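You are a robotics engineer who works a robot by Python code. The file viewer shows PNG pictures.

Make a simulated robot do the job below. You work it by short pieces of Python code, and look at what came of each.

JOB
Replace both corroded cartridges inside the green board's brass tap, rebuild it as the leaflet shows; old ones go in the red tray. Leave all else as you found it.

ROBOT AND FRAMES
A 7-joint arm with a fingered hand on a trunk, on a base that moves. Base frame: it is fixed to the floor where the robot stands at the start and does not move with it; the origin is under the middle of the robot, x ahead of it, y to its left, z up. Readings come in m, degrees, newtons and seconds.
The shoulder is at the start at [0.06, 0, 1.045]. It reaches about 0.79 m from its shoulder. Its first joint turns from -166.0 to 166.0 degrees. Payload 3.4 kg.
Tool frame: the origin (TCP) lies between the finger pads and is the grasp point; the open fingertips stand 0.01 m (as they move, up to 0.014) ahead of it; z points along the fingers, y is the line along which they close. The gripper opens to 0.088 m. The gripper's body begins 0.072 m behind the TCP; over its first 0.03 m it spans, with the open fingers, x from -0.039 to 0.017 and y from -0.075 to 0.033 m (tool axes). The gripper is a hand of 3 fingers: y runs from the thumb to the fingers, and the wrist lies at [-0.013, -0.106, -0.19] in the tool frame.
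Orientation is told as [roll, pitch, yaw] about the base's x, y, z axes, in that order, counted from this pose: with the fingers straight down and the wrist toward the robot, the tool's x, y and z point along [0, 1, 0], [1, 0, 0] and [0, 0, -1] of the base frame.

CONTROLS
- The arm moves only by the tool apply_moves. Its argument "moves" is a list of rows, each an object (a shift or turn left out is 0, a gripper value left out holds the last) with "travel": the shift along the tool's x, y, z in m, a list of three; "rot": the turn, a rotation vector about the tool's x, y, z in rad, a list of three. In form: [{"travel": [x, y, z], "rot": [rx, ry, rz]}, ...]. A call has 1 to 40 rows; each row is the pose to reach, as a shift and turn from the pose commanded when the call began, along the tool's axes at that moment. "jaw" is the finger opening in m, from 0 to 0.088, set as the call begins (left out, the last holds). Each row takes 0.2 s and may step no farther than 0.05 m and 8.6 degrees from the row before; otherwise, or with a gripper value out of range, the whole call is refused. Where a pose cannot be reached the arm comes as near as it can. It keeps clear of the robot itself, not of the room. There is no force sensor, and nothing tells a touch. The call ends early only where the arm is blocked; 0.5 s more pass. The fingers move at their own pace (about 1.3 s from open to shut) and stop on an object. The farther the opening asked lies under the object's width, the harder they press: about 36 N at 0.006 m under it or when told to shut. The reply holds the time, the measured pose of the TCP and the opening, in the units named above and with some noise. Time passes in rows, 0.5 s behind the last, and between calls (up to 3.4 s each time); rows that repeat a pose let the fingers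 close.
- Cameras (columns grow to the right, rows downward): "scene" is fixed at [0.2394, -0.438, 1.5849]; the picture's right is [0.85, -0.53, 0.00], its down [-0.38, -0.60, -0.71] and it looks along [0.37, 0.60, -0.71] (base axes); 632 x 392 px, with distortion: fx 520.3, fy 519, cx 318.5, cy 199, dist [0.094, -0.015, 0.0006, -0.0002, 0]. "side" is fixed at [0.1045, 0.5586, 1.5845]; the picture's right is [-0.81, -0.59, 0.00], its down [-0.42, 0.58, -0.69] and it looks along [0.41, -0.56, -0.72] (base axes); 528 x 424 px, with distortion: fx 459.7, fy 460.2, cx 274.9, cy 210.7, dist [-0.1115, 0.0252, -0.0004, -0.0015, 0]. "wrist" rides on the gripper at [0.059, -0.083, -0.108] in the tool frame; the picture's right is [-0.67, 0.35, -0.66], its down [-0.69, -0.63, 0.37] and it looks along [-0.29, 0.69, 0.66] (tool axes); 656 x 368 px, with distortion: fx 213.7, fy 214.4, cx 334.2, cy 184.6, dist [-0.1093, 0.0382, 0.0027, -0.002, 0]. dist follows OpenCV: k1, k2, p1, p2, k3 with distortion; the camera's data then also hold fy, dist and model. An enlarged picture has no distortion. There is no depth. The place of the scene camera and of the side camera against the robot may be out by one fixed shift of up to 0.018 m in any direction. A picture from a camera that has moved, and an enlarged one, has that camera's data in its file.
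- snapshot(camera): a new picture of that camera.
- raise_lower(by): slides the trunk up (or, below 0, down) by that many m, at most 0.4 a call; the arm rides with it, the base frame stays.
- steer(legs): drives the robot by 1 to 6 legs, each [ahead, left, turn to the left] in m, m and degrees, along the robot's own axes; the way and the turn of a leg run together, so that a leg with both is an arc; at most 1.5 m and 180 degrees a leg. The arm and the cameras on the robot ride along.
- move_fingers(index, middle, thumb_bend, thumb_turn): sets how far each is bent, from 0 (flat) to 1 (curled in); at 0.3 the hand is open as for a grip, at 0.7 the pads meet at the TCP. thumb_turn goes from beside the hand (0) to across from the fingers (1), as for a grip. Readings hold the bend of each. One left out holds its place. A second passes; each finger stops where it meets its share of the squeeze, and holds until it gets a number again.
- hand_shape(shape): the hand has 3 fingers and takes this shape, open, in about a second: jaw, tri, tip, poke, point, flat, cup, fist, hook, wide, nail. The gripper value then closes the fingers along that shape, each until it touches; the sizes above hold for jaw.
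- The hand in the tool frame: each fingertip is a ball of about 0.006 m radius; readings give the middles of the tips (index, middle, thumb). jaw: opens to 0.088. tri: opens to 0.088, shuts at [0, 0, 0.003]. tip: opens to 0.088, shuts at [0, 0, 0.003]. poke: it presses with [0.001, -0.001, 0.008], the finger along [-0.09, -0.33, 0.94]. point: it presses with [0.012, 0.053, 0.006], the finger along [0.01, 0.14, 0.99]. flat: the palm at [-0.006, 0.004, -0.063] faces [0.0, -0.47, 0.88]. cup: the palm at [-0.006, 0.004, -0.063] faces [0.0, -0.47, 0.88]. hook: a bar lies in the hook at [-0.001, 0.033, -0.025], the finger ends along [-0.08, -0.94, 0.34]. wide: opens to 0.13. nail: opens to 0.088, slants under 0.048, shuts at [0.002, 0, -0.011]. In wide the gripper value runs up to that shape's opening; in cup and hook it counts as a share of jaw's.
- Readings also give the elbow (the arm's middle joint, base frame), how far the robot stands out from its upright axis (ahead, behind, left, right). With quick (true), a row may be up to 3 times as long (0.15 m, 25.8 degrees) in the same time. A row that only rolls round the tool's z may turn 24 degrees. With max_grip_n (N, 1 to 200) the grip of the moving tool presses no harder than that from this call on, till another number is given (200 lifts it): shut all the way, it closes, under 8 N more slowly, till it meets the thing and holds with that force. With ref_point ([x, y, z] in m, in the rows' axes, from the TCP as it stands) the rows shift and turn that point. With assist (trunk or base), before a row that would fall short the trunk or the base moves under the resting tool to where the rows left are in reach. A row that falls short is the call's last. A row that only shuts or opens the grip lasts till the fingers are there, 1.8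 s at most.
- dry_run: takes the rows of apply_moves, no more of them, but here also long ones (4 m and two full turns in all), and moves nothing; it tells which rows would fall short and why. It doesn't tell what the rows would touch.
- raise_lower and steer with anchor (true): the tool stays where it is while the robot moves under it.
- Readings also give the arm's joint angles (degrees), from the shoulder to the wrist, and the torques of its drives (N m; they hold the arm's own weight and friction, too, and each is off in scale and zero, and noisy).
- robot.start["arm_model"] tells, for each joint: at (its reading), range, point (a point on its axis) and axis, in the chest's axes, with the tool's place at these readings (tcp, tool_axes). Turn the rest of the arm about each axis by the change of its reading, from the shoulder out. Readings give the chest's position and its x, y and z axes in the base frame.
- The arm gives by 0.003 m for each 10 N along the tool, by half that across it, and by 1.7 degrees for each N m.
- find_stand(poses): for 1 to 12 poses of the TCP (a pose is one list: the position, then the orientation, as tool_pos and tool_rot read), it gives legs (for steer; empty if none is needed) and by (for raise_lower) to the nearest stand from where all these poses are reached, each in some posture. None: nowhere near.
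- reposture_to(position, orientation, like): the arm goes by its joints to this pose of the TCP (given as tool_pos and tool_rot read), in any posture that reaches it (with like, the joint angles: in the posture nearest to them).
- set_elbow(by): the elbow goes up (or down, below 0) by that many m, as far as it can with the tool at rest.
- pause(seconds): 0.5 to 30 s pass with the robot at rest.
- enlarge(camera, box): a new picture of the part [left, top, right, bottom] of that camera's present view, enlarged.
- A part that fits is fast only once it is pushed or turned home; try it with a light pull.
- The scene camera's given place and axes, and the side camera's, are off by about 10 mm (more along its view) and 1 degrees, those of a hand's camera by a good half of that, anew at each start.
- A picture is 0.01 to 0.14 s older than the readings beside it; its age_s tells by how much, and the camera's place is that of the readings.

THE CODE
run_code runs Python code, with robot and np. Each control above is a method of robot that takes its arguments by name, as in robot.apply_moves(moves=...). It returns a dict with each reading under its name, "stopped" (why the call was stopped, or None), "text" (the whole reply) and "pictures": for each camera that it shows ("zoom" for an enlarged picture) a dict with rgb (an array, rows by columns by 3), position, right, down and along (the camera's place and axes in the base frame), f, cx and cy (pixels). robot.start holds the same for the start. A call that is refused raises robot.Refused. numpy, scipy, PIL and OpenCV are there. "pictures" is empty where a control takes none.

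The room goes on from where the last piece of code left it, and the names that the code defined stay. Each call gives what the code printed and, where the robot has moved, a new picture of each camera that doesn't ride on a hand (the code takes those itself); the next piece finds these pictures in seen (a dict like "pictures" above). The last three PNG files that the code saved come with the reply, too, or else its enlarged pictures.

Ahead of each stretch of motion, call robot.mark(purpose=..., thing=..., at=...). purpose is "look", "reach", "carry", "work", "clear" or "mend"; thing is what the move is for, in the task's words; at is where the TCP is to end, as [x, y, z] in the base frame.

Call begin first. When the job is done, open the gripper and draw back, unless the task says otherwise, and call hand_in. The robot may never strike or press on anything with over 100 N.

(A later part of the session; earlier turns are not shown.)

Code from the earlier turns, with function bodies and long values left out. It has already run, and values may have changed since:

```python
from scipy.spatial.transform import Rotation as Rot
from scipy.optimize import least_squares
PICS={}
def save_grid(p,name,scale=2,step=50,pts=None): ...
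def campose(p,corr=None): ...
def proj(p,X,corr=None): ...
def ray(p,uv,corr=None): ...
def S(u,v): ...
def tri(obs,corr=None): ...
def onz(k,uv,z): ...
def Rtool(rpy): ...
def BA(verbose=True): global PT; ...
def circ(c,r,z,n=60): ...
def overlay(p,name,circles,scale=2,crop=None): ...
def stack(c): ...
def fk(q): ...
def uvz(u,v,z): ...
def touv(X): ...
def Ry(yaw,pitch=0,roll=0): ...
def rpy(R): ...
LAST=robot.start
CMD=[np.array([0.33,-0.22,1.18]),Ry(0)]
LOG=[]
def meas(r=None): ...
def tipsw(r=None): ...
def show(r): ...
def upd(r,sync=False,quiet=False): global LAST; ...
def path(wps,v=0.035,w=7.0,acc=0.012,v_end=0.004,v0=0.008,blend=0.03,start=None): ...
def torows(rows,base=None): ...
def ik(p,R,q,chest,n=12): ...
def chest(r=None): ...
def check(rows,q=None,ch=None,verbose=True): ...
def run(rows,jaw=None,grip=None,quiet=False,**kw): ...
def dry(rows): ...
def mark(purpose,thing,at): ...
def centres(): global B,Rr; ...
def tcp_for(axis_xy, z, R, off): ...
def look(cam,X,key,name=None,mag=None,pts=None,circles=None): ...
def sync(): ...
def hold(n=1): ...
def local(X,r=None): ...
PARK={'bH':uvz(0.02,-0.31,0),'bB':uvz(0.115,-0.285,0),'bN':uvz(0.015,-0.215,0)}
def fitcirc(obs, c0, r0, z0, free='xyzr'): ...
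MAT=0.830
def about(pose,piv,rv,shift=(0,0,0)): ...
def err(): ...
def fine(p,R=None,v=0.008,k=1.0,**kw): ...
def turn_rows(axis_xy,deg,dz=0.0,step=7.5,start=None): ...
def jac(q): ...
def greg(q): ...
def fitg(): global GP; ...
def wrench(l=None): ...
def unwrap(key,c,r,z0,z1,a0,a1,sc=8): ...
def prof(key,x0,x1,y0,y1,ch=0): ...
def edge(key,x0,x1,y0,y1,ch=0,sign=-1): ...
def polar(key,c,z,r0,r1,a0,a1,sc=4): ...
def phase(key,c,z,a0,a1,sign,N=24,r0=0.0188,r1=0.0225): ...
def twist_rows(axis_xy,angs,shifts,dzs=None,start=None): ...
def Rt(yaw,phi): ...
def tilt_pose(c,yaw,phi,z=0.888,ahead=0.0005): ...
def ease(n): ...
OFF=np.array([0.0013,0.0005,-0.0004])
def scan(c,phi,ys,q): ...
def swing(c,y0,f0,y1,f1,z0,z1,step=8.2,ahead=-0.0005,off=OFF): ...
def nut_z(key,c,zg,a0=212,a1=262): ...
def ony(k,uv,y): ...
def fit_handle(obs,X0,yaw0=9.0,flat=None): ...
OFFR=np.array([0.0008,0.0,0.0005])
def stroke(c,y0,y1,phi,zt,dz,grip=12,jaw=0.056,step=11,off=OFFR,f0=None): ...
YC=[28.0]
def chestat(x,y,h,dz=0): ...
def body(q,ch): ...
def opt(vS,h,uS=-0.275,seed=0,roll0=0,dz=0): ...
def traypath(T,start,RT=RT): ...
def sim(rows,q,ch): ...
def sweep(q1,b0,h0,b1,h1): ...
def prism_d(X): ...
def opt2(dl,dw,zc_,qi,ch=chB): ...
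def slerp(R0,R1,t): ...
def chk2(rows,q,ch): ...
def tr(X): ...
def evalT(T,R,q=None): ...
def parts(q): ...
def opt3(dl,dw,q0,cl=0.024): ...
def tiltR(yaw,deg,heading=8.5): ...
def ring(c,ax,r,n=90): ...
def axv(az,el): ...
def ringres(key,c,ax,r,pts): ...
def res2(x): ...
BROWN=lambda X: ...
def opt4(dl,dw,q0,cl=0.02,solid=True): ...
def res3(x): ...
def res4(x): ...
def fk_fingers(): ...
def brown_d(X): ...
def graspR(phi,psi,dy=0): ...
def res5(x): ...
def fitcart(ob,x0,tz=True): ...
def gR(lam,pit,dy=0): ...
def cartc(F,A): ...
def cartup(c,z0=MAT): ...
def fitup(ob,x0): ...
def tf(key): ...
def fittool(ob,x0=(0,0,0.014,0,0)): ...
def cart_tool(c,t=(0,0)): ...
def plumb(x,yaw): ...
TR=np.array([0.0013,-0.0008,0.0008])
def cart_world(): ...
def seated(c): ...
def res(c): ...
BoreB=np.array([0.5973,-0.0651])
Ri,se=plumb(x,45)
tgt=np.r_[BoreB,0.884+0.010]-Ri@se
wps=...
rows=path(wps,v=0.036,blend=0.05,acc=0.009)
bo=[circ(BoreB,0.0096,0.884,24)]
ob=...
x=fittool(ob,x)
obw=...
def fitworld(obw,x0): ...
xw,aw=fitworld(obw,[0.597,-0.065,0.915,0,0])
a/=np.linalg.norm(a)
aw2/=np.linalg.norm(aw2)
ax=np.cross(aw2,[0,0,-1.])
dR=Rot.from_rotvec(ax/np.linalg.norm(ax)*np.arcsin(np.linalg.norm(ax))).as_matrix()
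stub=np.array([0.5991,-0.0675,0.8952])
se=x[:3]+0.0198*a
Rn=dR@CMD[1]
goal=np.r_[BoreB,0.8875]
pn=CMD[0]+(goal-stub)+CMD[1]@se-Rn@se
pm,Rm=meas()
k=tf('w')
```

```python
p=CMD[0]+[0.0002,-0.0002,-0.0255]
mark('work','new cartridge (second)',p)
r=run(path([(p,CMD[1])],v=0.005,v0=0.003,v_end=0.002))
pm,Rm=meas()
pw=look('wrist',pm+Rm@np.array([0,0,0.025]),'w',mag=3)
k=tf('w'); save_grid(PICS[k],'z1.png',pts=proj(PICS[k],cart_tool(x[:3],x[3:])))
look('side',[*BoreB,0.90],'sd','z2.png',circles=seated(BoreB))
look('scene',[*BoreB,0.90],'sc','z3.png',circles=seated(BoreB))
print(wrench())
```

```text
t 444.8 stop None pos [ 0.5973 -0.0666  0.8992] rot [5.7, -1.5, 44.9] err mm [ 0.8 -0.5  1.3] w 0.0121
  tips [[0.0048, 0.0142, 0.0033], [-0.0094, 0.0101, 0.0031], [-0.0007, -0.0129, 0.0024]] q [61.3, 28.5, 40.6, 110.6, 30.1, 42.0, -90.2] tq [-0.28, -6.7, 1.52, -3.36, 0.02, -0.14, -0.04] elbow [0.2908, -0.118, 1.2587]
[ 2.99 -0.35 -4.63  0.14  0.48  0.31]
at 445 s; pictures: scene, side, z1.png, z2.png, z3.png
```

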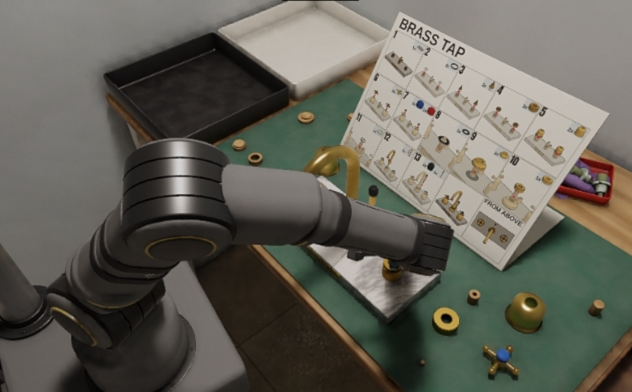

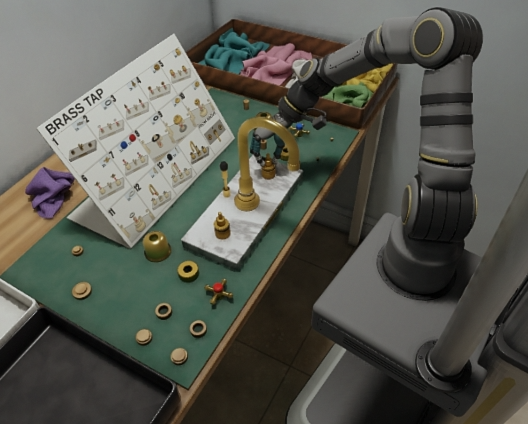

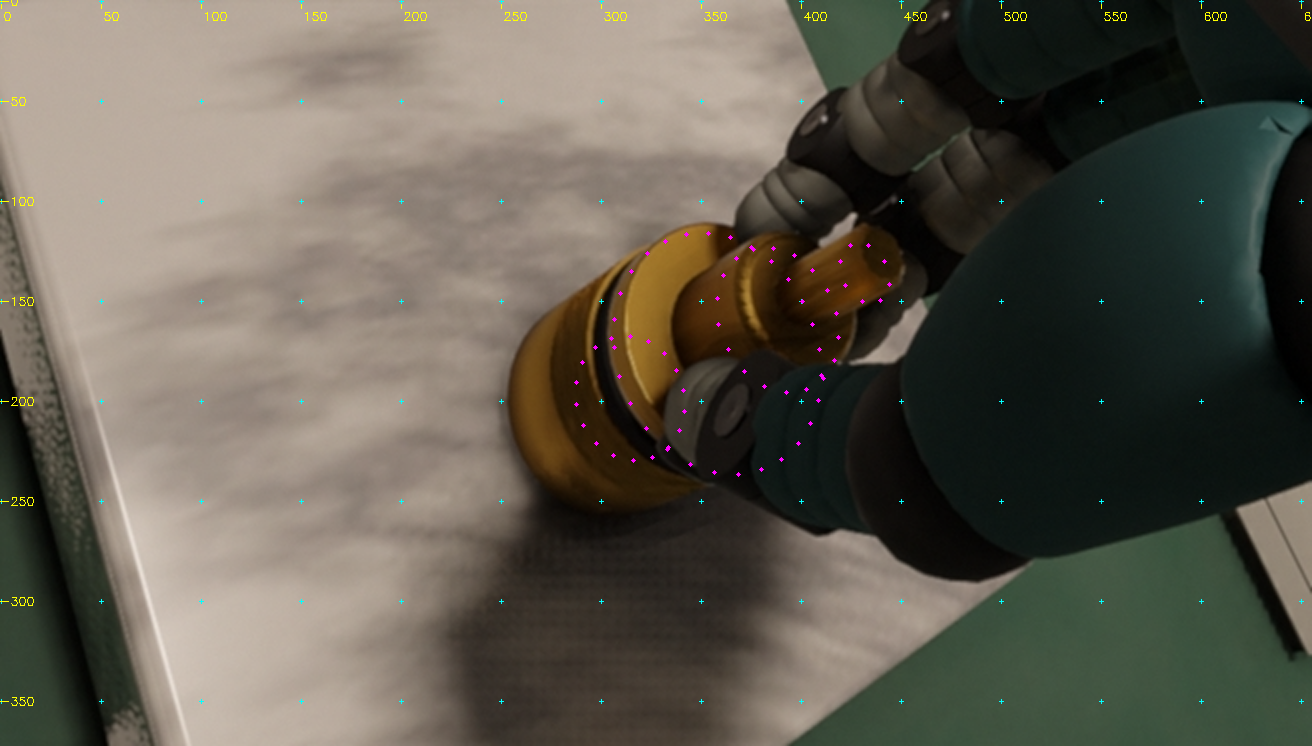

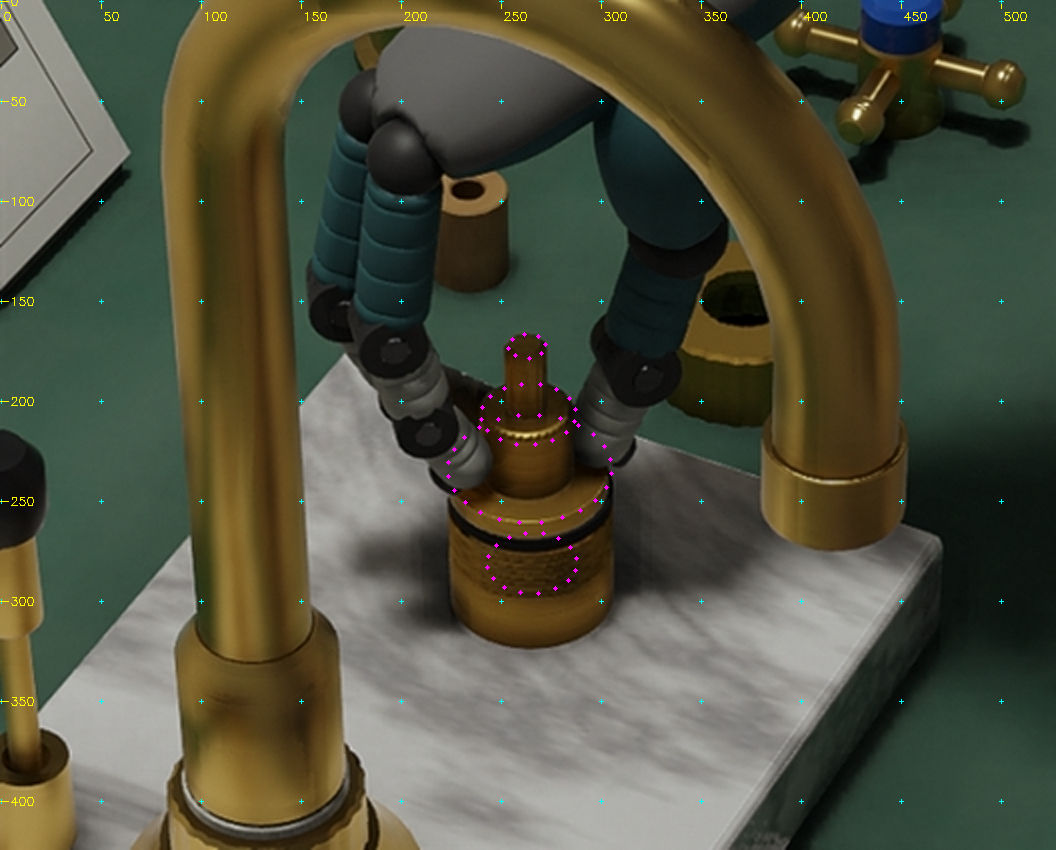

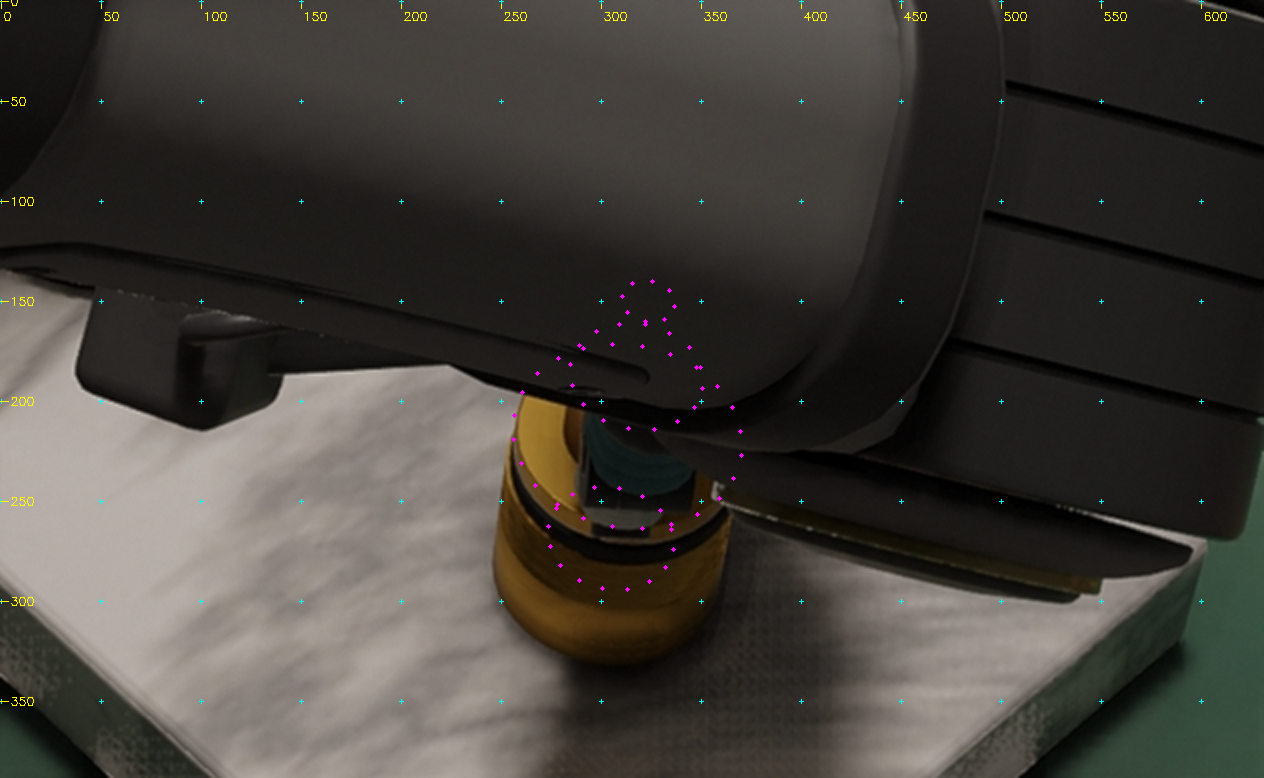

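```python
print(OFF,OFFR,PARK)
for l in LOG:
    if 150<l['time_s']<183: print(l['time_s'],l['tool_pos'],l['tool_rot'],l['grip_width'],np.round(l['joint angles']))
nb=np.array([0.6221,-0.1731])
def nutc(c,z0): return [circ(c,0.0205,z0,28),circ(c,0.0205,z0+0.0185,28),circ(c,0.0094,z0+0.0185,16)]
look('scene',[*nb,0.84],'sc','z3.png',circles=nutc(nb,MAT))
look('side',[*nb,0.84],'sd','z2.png',circles=nutc(nb,MAT))
```

```text
[ 0.0013  0.0005 -0.0004] [0.0008 0.     0.0005] {'bH': array([ 0.6432, -0.2688,  0.    ]), 'bB': array([ 0.7335, -0.23  ,  0.    ]), 'bN': array([ 0.6243, -0.1756,  0.    ]), 'bB_tcp': array([ 0.736 , -0.2278,  0.855 ]), 'bB_cmd': (array([ 0.7332, -0.2291,  0.8536]), array([[-0.2588,  0.9659,  0.    ],
       [ 0.9659,  0.2588,  0.    ],
       [-0.    , -0.    , -1.    ]])), 'rH': array([0.4836, 0.2453, 0.    ]), 'rB': array([0.6617, 0.2375, 0.    ]), 'rN': array([0.5673, 0.2406, 0.83  ])}
150.7 [0.5964, -0.0667, 0.8943] [9.7, -0.2, 163.3] 0.0565 [  13.   50.   11.   67.   -8.  102. -162.]
154.2 [0.5962, -0.0655, 0.8927] [9.8, -0.1, 8.3] 0.0569 [ 26.  14.   3. 126.  67.  27. -86.]
155.9 [0.5967, -0.0654, 0.8922] [9.8, -0.1, 8.3] 0.0357 [ 26.  14.   3. 125.  67.  27. -86.]
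159.7 [0.5975, -0.0642, 0.8949] [9.9, -0.2, 163.2] 0.0326 [  12.   50.   11.   66.   -8.  102. -161.]
161.0 [0.5983, -0.0635, 0.897] [9.8, -0.1, 163.4] 0.0583 [  12.   50.   11.   66.   -8.  103. -161.]
164.1 [0.5968, -0.0656, 0.8931] [10.1, 0.0, 8.1] 0.0585 [ 26.  14.   3. 125.  66.  27. -84.]
166.0 [0.5969, -0.0655, 0.8928] [10.0, 0.0, 8.2] 0.034 [ 26.  14.   3. 125.  66.  27. -85.]
169.8 [0.5983, -0.0634, 0.8958] [9.8, 0.0, 163.5] 0.0329 [  12.   50.   11.   66.   -7.  102. -161.]
175.2 [0.6244, -0.1766, 0.8521] [10.1, 0.0, 35.5] 0.0317 [  36.   42.   -1.   89.   48.   57. -100.]
176.2 [0.6254, -0.1758, 0.8428] [10.1, 0.0, 35.5] 0.0317 [  36.   43.   -1.   89.   49.   56. -100.]
177.6 [0.6252, -0.1758, 0.8423] [10.1, 0.0, 35.5] 0.0584 [  36.   43.   -1.   89.   49.   56. -100.]
182.4 [0.5658, 0.1348, 0.9502] [0.2, -0.2, -35.3] 0.0464 [ 30.  15.  69. 122. -62.  59. 109.]
at 445 s; pictures: z3.png, z2.png
```

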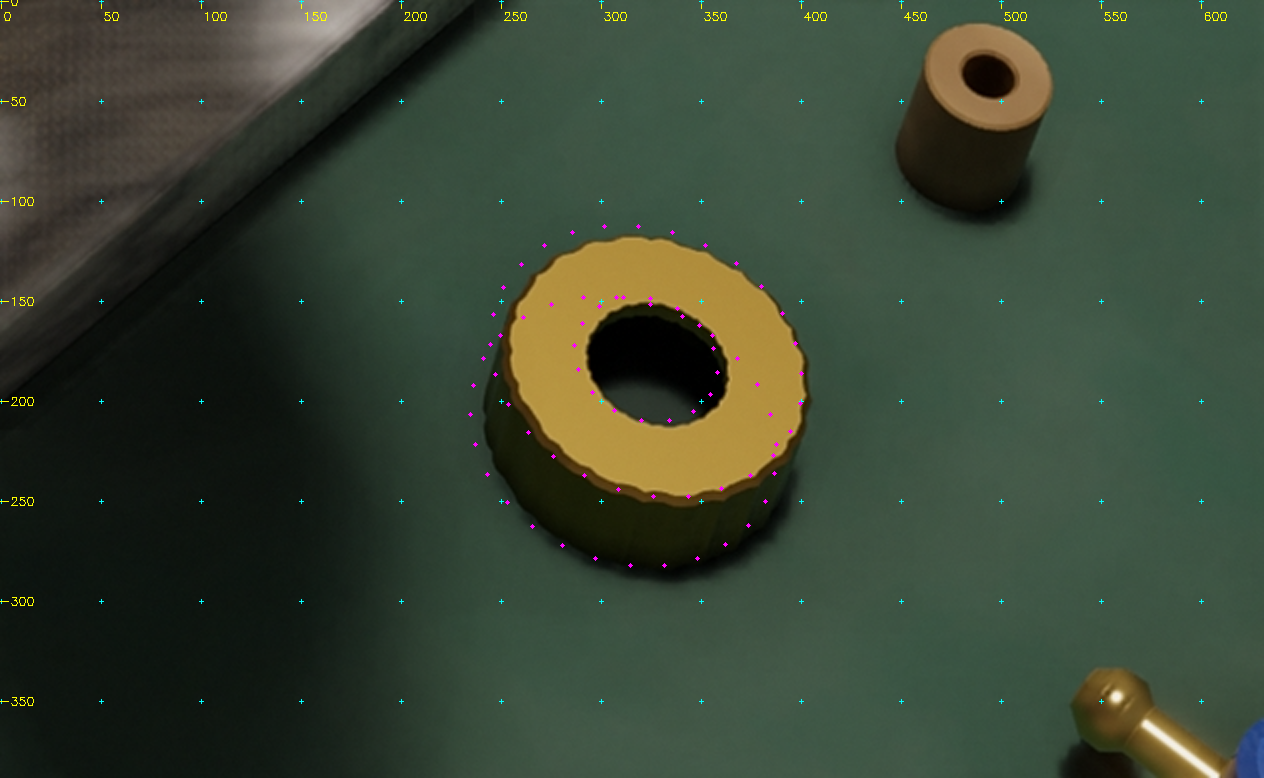

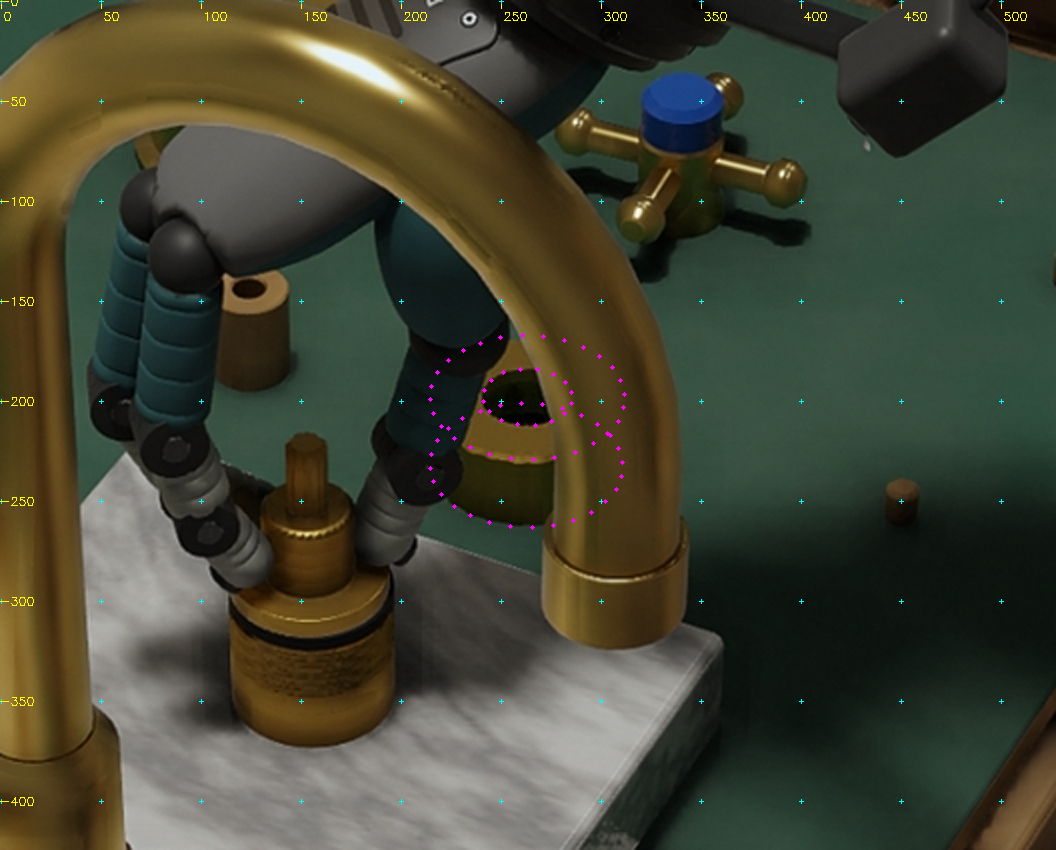

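```python
f,_=fitcirc([('sc',[(587,355),(600,320),(645,303),(700,322),(727,372),(715,410),(670,427),(615,407)])],nb,0.0094,0.8485,'xyr'); print(f,_)
nb=np.array([f['x'],f['y']])
r=run(path([(CMD[0]+[0,0,-0.0028],CMD[1])],v=0.002,v0=0.002,v_end=0.001)); print(wrench())
gN,RN=tilt_pose(nb,40,10,0.8428,-0.0005); gN=gN-OFF
mark('clear','new cartridge (second)',CMD[0]+[0,0,0.04])
run(path([(CMD[0]+[0,0,0.0035],CMD[1])],v=0.002,v0=0.002,v_end=0.001)+[(CMD[0]+[0,0,0.0035],CMD[1])],jaw=0.058,quiet=True)
rows=path([(CMD[0]+[0,0,0.045],CMD[1]),(np.r_[gN[:2]+[-0.003,0.012],0.935],RN),(gN+[0,0,0.035],RN),(gN,RN)],v=0.03,blend=0.02)
check(rows); print(np.round([p for p,R in rows],3))
mark('reach','blue side nut',gN)
r=run(rows,grip=12); print(wrench())
pm,Rm=meas()
look('wrist',[*nb,0.845],'w','z1.png',mag=3,circles=nutc(nb,MAT))
look('scene',[*nb,0.84],'sc','z3.png',circles=nutc(nb,MAT),pts=tipsw())
look('side',[*BoreB,0.89],'sd','z2.png',circles=seated(BoreB))
```

```text
{'x': 0.6228, 'y': -0.1745, 'z': 0.8485, 'r': 0.0093} [-0.06  0.11  0.01 -0.   -0.16  0.15  0.06 -0.1 ]
t 445.7 stop None pos [ 0.5987 -0.0664  0.8983] rot [5.5, -1.4, 44.8] err mm [ 2.2 -0.3  3.2] w 0.0127
  tips [[0.0063, 0.0129, 0.0026], [-0.0106, 0.0084, 0.0027], [0.0002, -0.0147, 0.0018]] q [61.4, 28.7, 40.7, 110.7, 30.3, 41.6, -90.6] tq [0.79, -6.38, 0.24, -1.62, -0.53, 0.01, -0.05] elbow [0.2899, -0.1176, 1.2624]
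[-2.46 -0.99 -6.83 -0.01  0.02 -0.01]
rows 10 clear {'spout': (0.054, 0, 1), 'leaf': (0.101, 9, 1), 'knob': (0.054, 0, 1)} ikerr 0.0001 q [ 59.  49.  31.  87.  20.  51. -88.] elbow [ 0.3253 -0.1763  1.195 ]
[[ 0.597 -0.066  0.912]
 [ 0.597 -0.07   0.935]
 [ 0.603 -0.096  0.941]
 [ 0.61  -0.125  0.938]
 [ 0.616 -0.152  0.934]
 [ 0.619 -0.168  0.911]
 [ 0.621 -0.173  0.885]
 [ 0.621 -0.175  0.864]
 [ 0.621 -0.175  0.85 ]
 [ 0.621 -0.175  0.843]]
t 449.5 stop None pos [ 0.6216 -0.1754  0.8428] rot [9.9, 0.1, 39.8] err mm [ 0.4 -0.8 -0.4] w 0.0566
  tips [[0.0049, 0.0348, 0.0035], [-0.0086, 0.0343, 0.003], [-0.0008, -0.0353, 0.0025]] q [58.7, 48.7, 30.1, 86.5, 20.6, 51.0, -87.4] tq [0.47, -11.27, 2.73, -3.73, 0.34, 0.04, 0.0] elbow [0.3237, -0.173, 1.1949]
[-0.39  0.35  0.21 -0.05 -0.04 -0.04]
at 450 s; pictures: scene, side, z1.png, z3.png, z2.png
```

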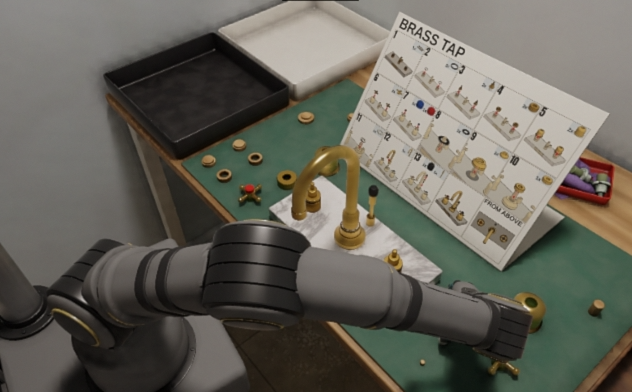

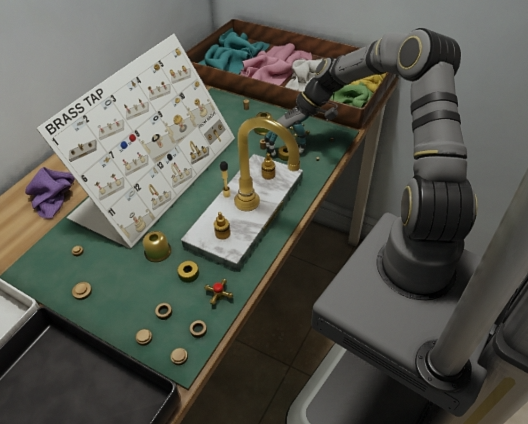

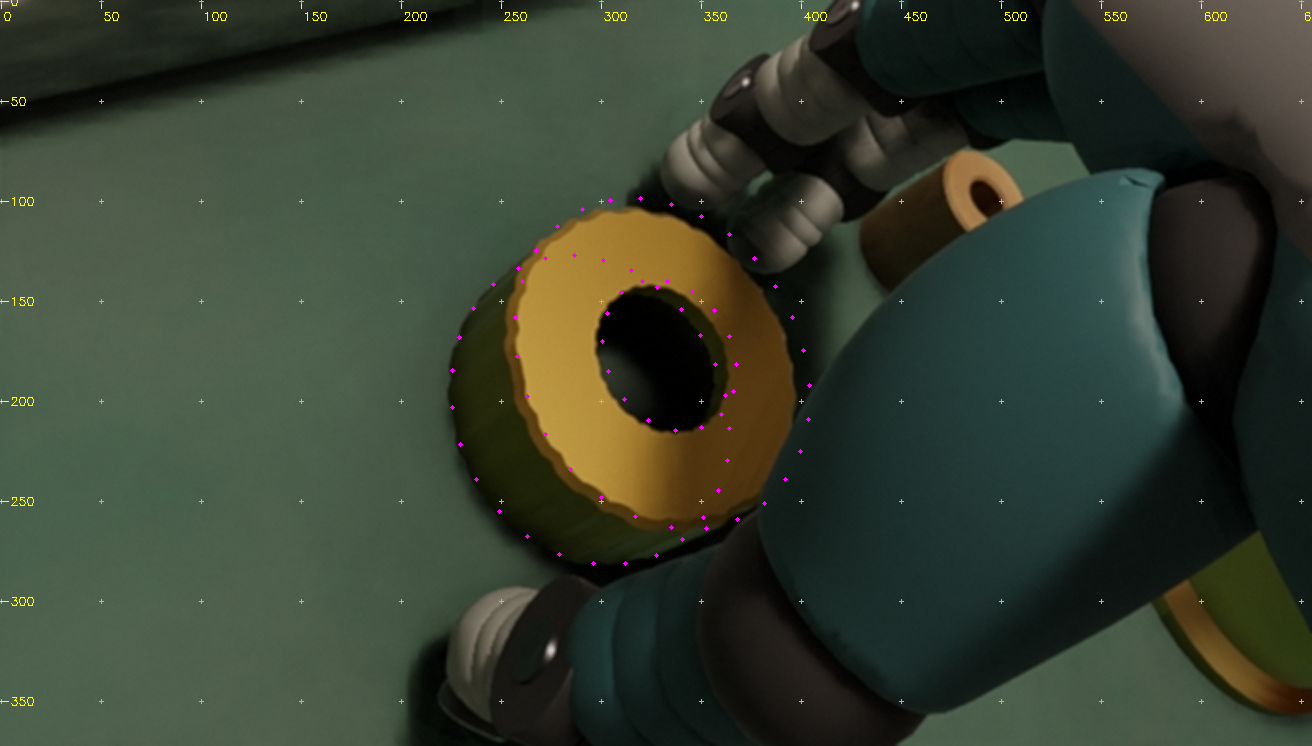

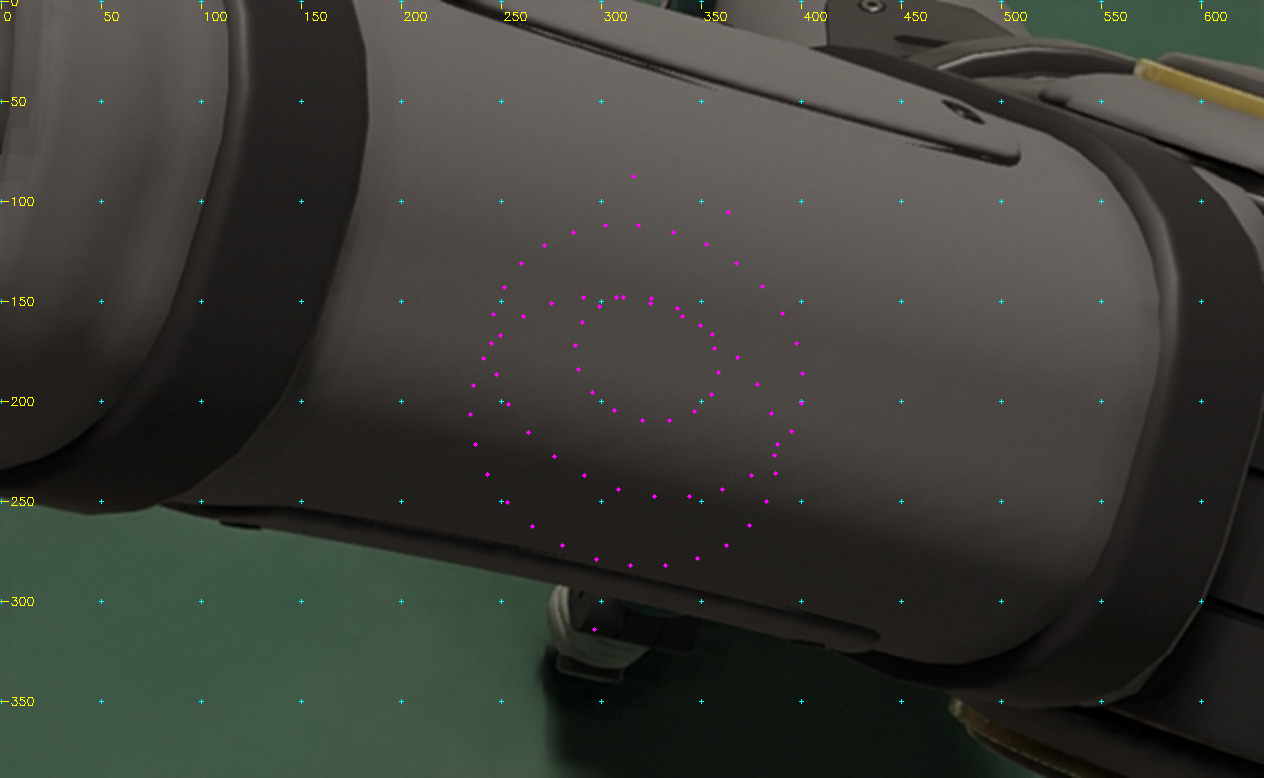

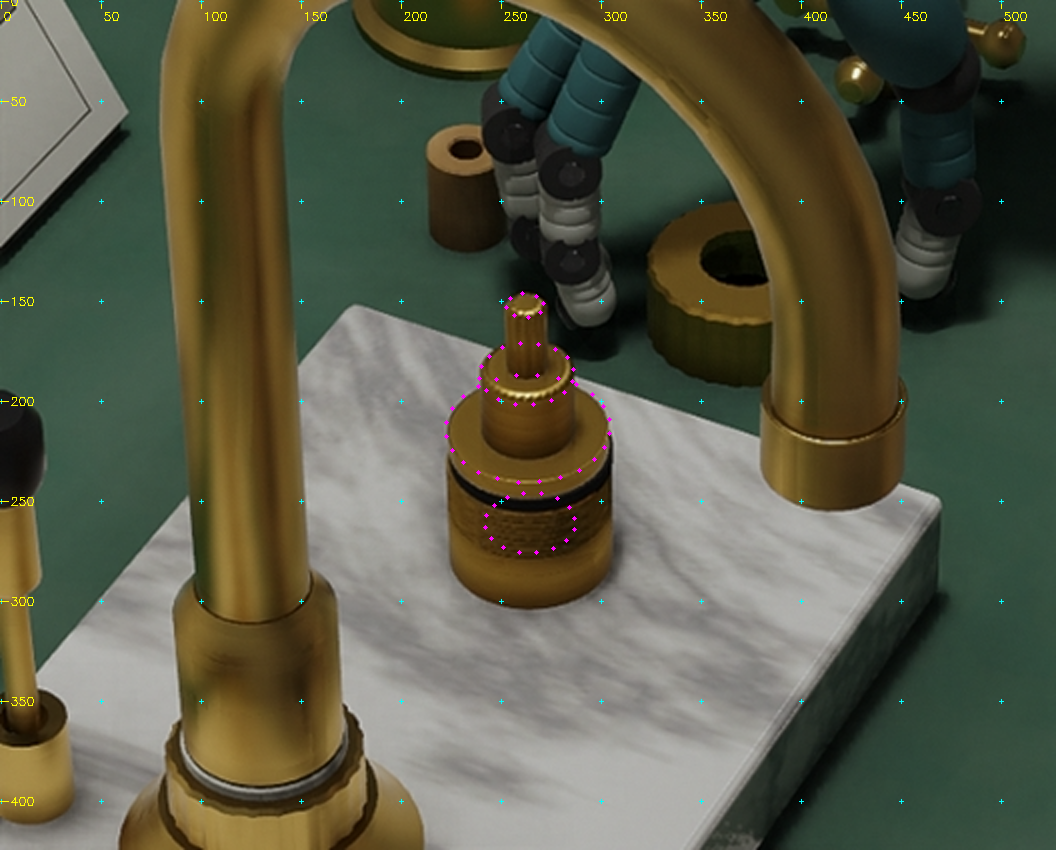

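```python
r=run(hold(),jaw=0.0,grip=12)
mark('carry','blue side nut',[*BoreB,0.94])
r=run(path([(CMD[0]+[0,0,0.02],CMD[1])],v=0.012,v0=0.005,v_end=0.008))
pm,Rm=meas()
def nut_tool(c,t):
    a=np.array([t[0],t[1],1.]); a/=np.linalg.norm(a); c=np.array(c)   # c = middle of the bottom face, a = downward axis
    return np.vstack([ring(c,a,0.0205,32),ring(c-0.0185*a,a,0.020,32),ring(c-0.0185*a,a,0.0094,20)])
a0=np.array([0,0,-1.])@Rm; c0=local([*nb,MAT+0.02]); print(c0,a0)
look('wrist',pm,'w',mag=3); k=tf('w'); save_grid(PICS[k],'z1.png',pts=proj(PICS[k],nut_tool(c0,a0[:2]/a0[2])))
look('side',[*nb,0.86],'sd','z2.png',circles=nutc(nb,MAT+0.02))
```

```text
t 451.4 stop None pos [ 0.6214 -0.1752  0.8425] rot [9.9, 0.1, 39.8] err mm [ 0.2 -0.6 -0.7] w 0.0336
  tips [[0.005, 0.0229, 0.0042], [-0.0102, 0.0227, 0.0028], [0.0001, -0.0237, 0.003]] q [58.8, 48.7, 30.1, 86.7, 20.7, 50.9, -87.5] tq [0.31, -11.81, 2.58, -3.98, 0.31, 0.07, 0.04] elbow [0.3237, -0.173, 1.1949]
t 452.4 stop None pos [ 0.6219 -0.1755  0.8636] rot [9.9, 0.1, 39.8] err mm [ 0.7 -0.9  0.4] w 0.0326
  tips [[0.0064, 0.0217, 0.0039], [-0.0087, 0.0233, 0.0041], [-0.0003, -0.0242, 0.002]] q [59.1, 46.1, 30.5, 86.8, 20.9, 52.9, -86.1] tq [0.1, -11.72, 2.6, -4.49, 0.41, 0.21, 0.02] elbow [0.3226, -0.1665, 1.2047]
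[-0.0021  0.0014  0.0134] [-0.1719  0.0017  0.9851]
at 452 s; pictures: scene, side, z1.png, z2.png
```

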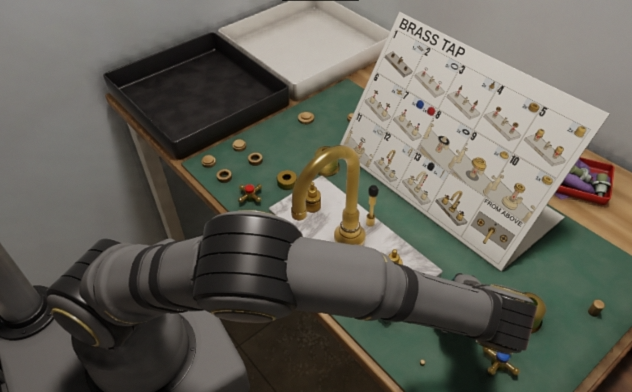

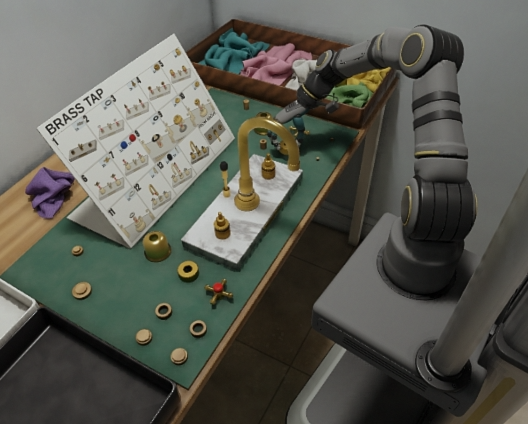

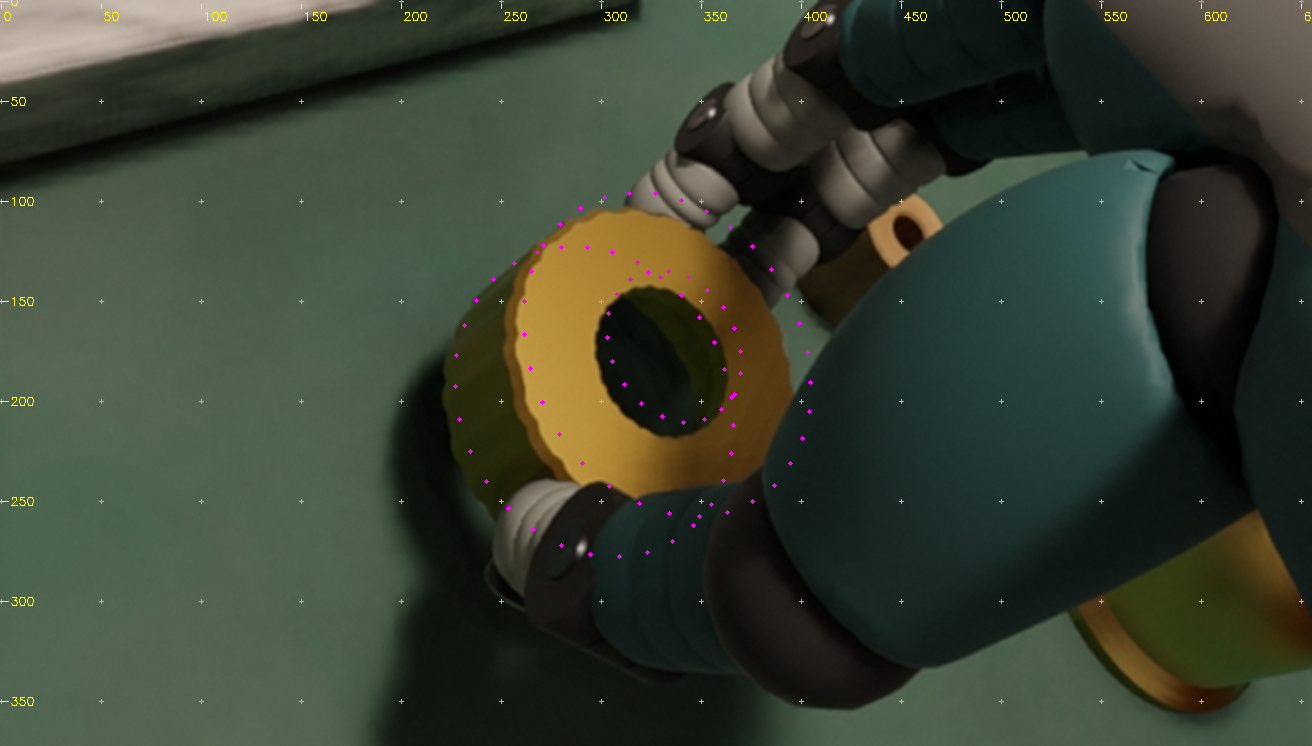

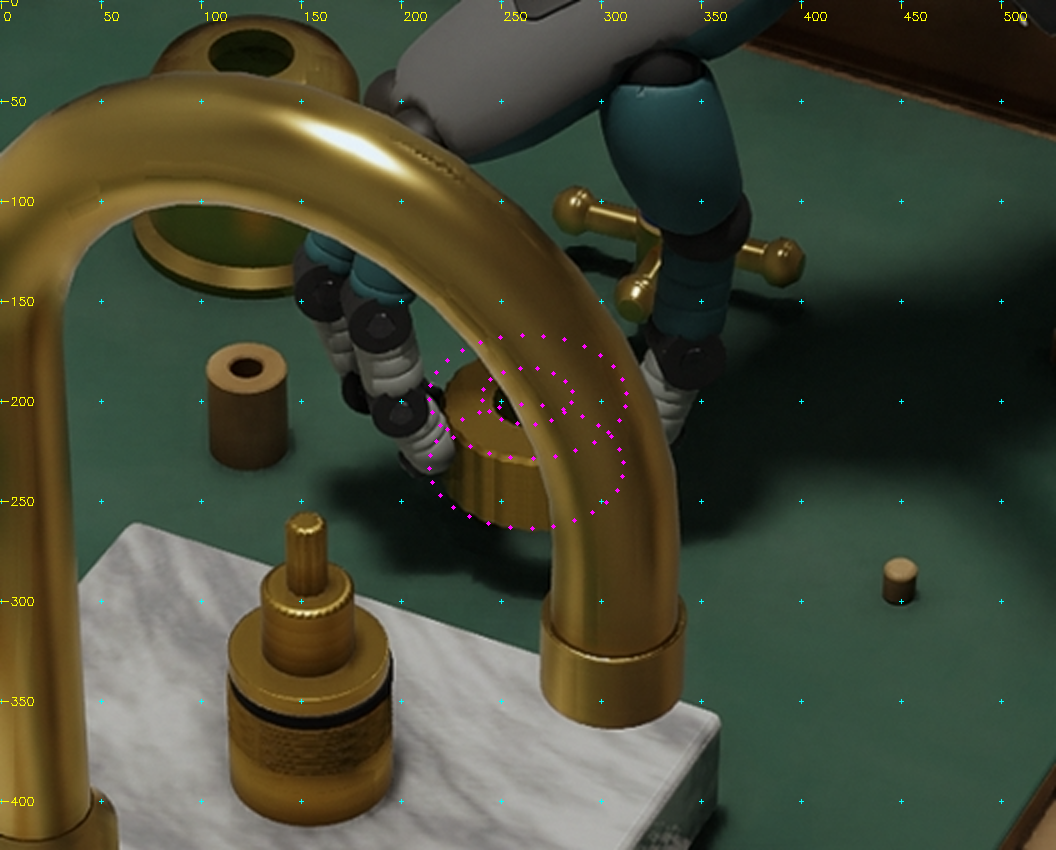

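```python
ob=[('w',-0.0185,0.0094,[(650,287),(612,303),(596,350),(615,405),(672,437),(715,418),(727,370),(700,310)]),
    ('w',0,0.0205,[(443,400),(452,345),(480,295),(452,455),(485,505)]),
    ('w',-0.0185,0.0197,[(625,208),(575,222),(530,272),(516,345),(527,415),(560,465),(690,228),(765,305),(790,375)])]
xn=fittool(ob,(-0.002,0,0.013,-0.17,0))
save_grid(PICS['wT'],'z1.png',pts=proj(PICS['wT'],nut_tool(xn[:3],xn[3:])))
BoreB=np.array([0.5970,-0.0650])
def nutpose(c,zb,R,xn,tr): return (np.r_[c,zb]-tr-R@xn[:3],R)
tr=np.array([0.001,-0.0005,0])
Ra=Rt(160,10)
wps=[(CMD[0]+[0,0.003,0.05],Rt(60,10)),nutpose(BoreB+[0.008,-0.04],0.945,Rt(115,10),xn,tr),nutpose(BoreB,0.94,Rt(150,10),xn,tr),nutpose(BoreB,0.896,Ra,xn,tr)]
rows=path(wps,v=0.03,w=8,blend=0.02,v0=0.012); check(rows); print(sim(rows,np.array(LAST['joint angles']),chest())[::2]); print(np.round([p+R@xn[:3] for p,R in rows],4)); dry(rows)
```

```text
tool: flange underside [-0.0028  0.0008  0.0168] tilt deg [-8.8  0.4] rms 1.6 stub end [-0.0058  0.0009  0.0363]
rows 18 clear {'spout': (0.034, 17, 5), 'leaf': (0.105, 17, 8), 'knob': (0.062, 17, 5)} ikerr 0.0001 q [  29.   55.   41.   65.  -24.  107. -147.] elbow [ 0.4105 -0.0924  1.1729]
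[[  59.   46.   31.   84.   19.   57.  -88.    0.]
 [  56.   48.   32.   74.   14.   72.  -92.    0.]
 [  52.   50.   34.   68.    9.   83.  -98.    0.]
 [  48.   52.   36.   63.    5.   92. -105.    0.]
 [  43.   53.   37.   60.   -0.  101. -113.    0.]
 [  38.   53.   39.   58.   -6.  107. -121.    0.]
 [  34.   53.   40.   59.  -12.  110. -130.    0.]
 [  31.   53.   42.   62.  -18.  111. -140.    0.]
 [  30.   55.   41.   65.  -23.  108. -145.    0.]]
[[ 0.6216 -0.1733  0.8575]
 [ 0.6215 -0.1721  0.8754]
 [ 0.6211 -0.1699  0.8928]
 [ 0.6192 -0.1625  0.9023]
 [ 0.6168 -0.1532  0.9091]
 [ 0.6144 -0.144   0.9159]
 [ 0.612  -0.1348  0.9226]
 [ 0.6095 -0.1256  0.9294]
 [ 0.6071 -0.1165  0.9362]
 [ 0.6048 -0.1073  0.9424]
 [ 0.6028 -0.0984  0.9441]
 [ 0.601  -0.0897  0.9432]
 [ 0.5993 -0.081   0.9421]
 [ 0.5975 -0.0723  0.9409]
 [ 0.5962 -0.0657  0.9342]
 [ 0.596  -0.0645  0.9167]
 [ 0.596  -0.0645  0.9031]
 [ 0.596  -0.0645  0.896 ]]
dry: every row is in reach
fingertips at the last pose, as now bent (base frame): [[0.574, -0.063, 0.91], [0.578, -0.049, 0.908], [0.62, -0.073, 0.911]]
at 452 s; pictures: scene, side, z1.png
```

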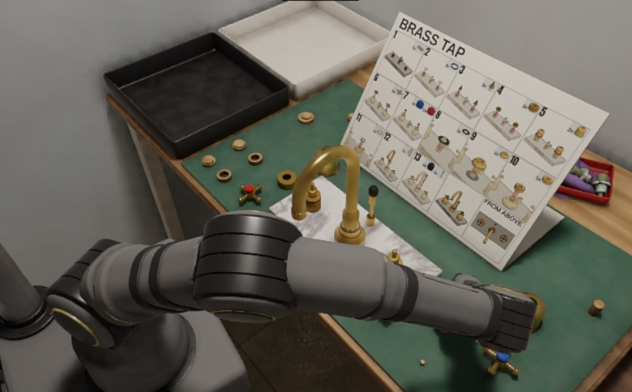

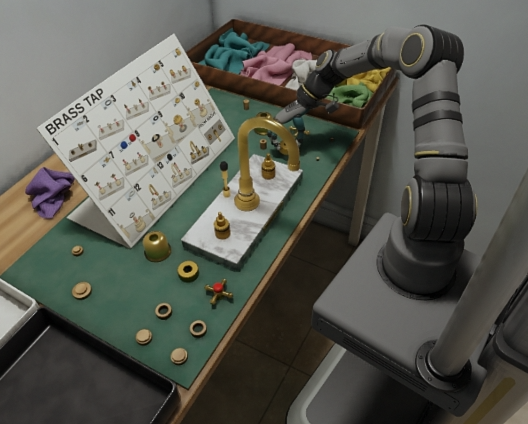

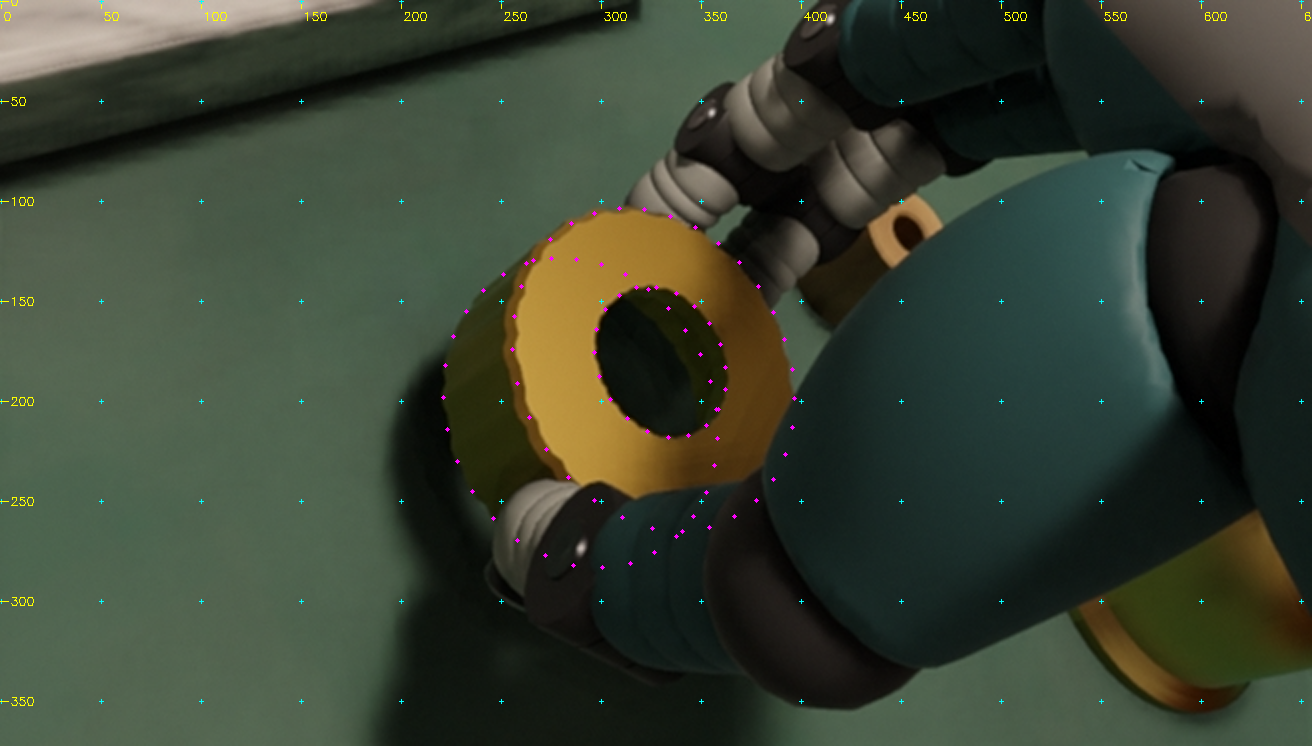

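```python
xn=np.array([-0.0015,-0.001,0.014,-0.16,0.005])
Ra=Rt(160,9.5)
wps=[(CMD[0]+[0,0.003,0.05],Rt(60,10)),nutpose(BoreB+[0.008,-0.04],0.945,Rt(115,10),xn,tr),nutpose(BoreB,0.94,Rt(150,10),xn,tr),nutpose(BoreB,0.8945,Ra,xn,tr)]
rows=path(wps,v=0.03,w=8,blend=0.02,v0=0.012)
mark('carry','blue side nut',rows[-1][0])
r=run(rows); YC[0]=160
pm,Rm=meas(); print(wrench())
look('wrist',pm,'w',mag=3); k=tf('w'); save_grid(PICS[k],'z1.png',pts=proj(PICS[k],nut_tool(xn[:3],xn[3:])))
look('side',[*BoreB,0.9],'sd','z2.png',circles=nutc(BoreB,0.8945))
look('scene',[*BoreB,0.9],'sc','z3.png',circles=nutc(BoreB,0.8945))
```

```text
t 456.6 stop None pos [ 0.5954 -0.0626  0.9072] rot [9.6, -0.1, 159.9] err mm [ 0.1  0.8 -1.4] w 0.0327
  tips [[0.0043, 0.0223, 0.0032], [-0.0095, 0.0216, 0.0025], [0.0008, -0.0242, 0.0031]] q [29.3, 55.1, 40.3, 66.1, -23.1, 106.6, -147.1] tq [0.13, -12.75, 2.74, -3.61, 0.01, 0.42, -0.01] elbow [0.4099, -0.0937, 1.1694]
[-1.41  0.77  0.94  0.   -0.17  0.  ]
at 457 s; pictures: scene, side, z1.png, z2.png, z3.png
```

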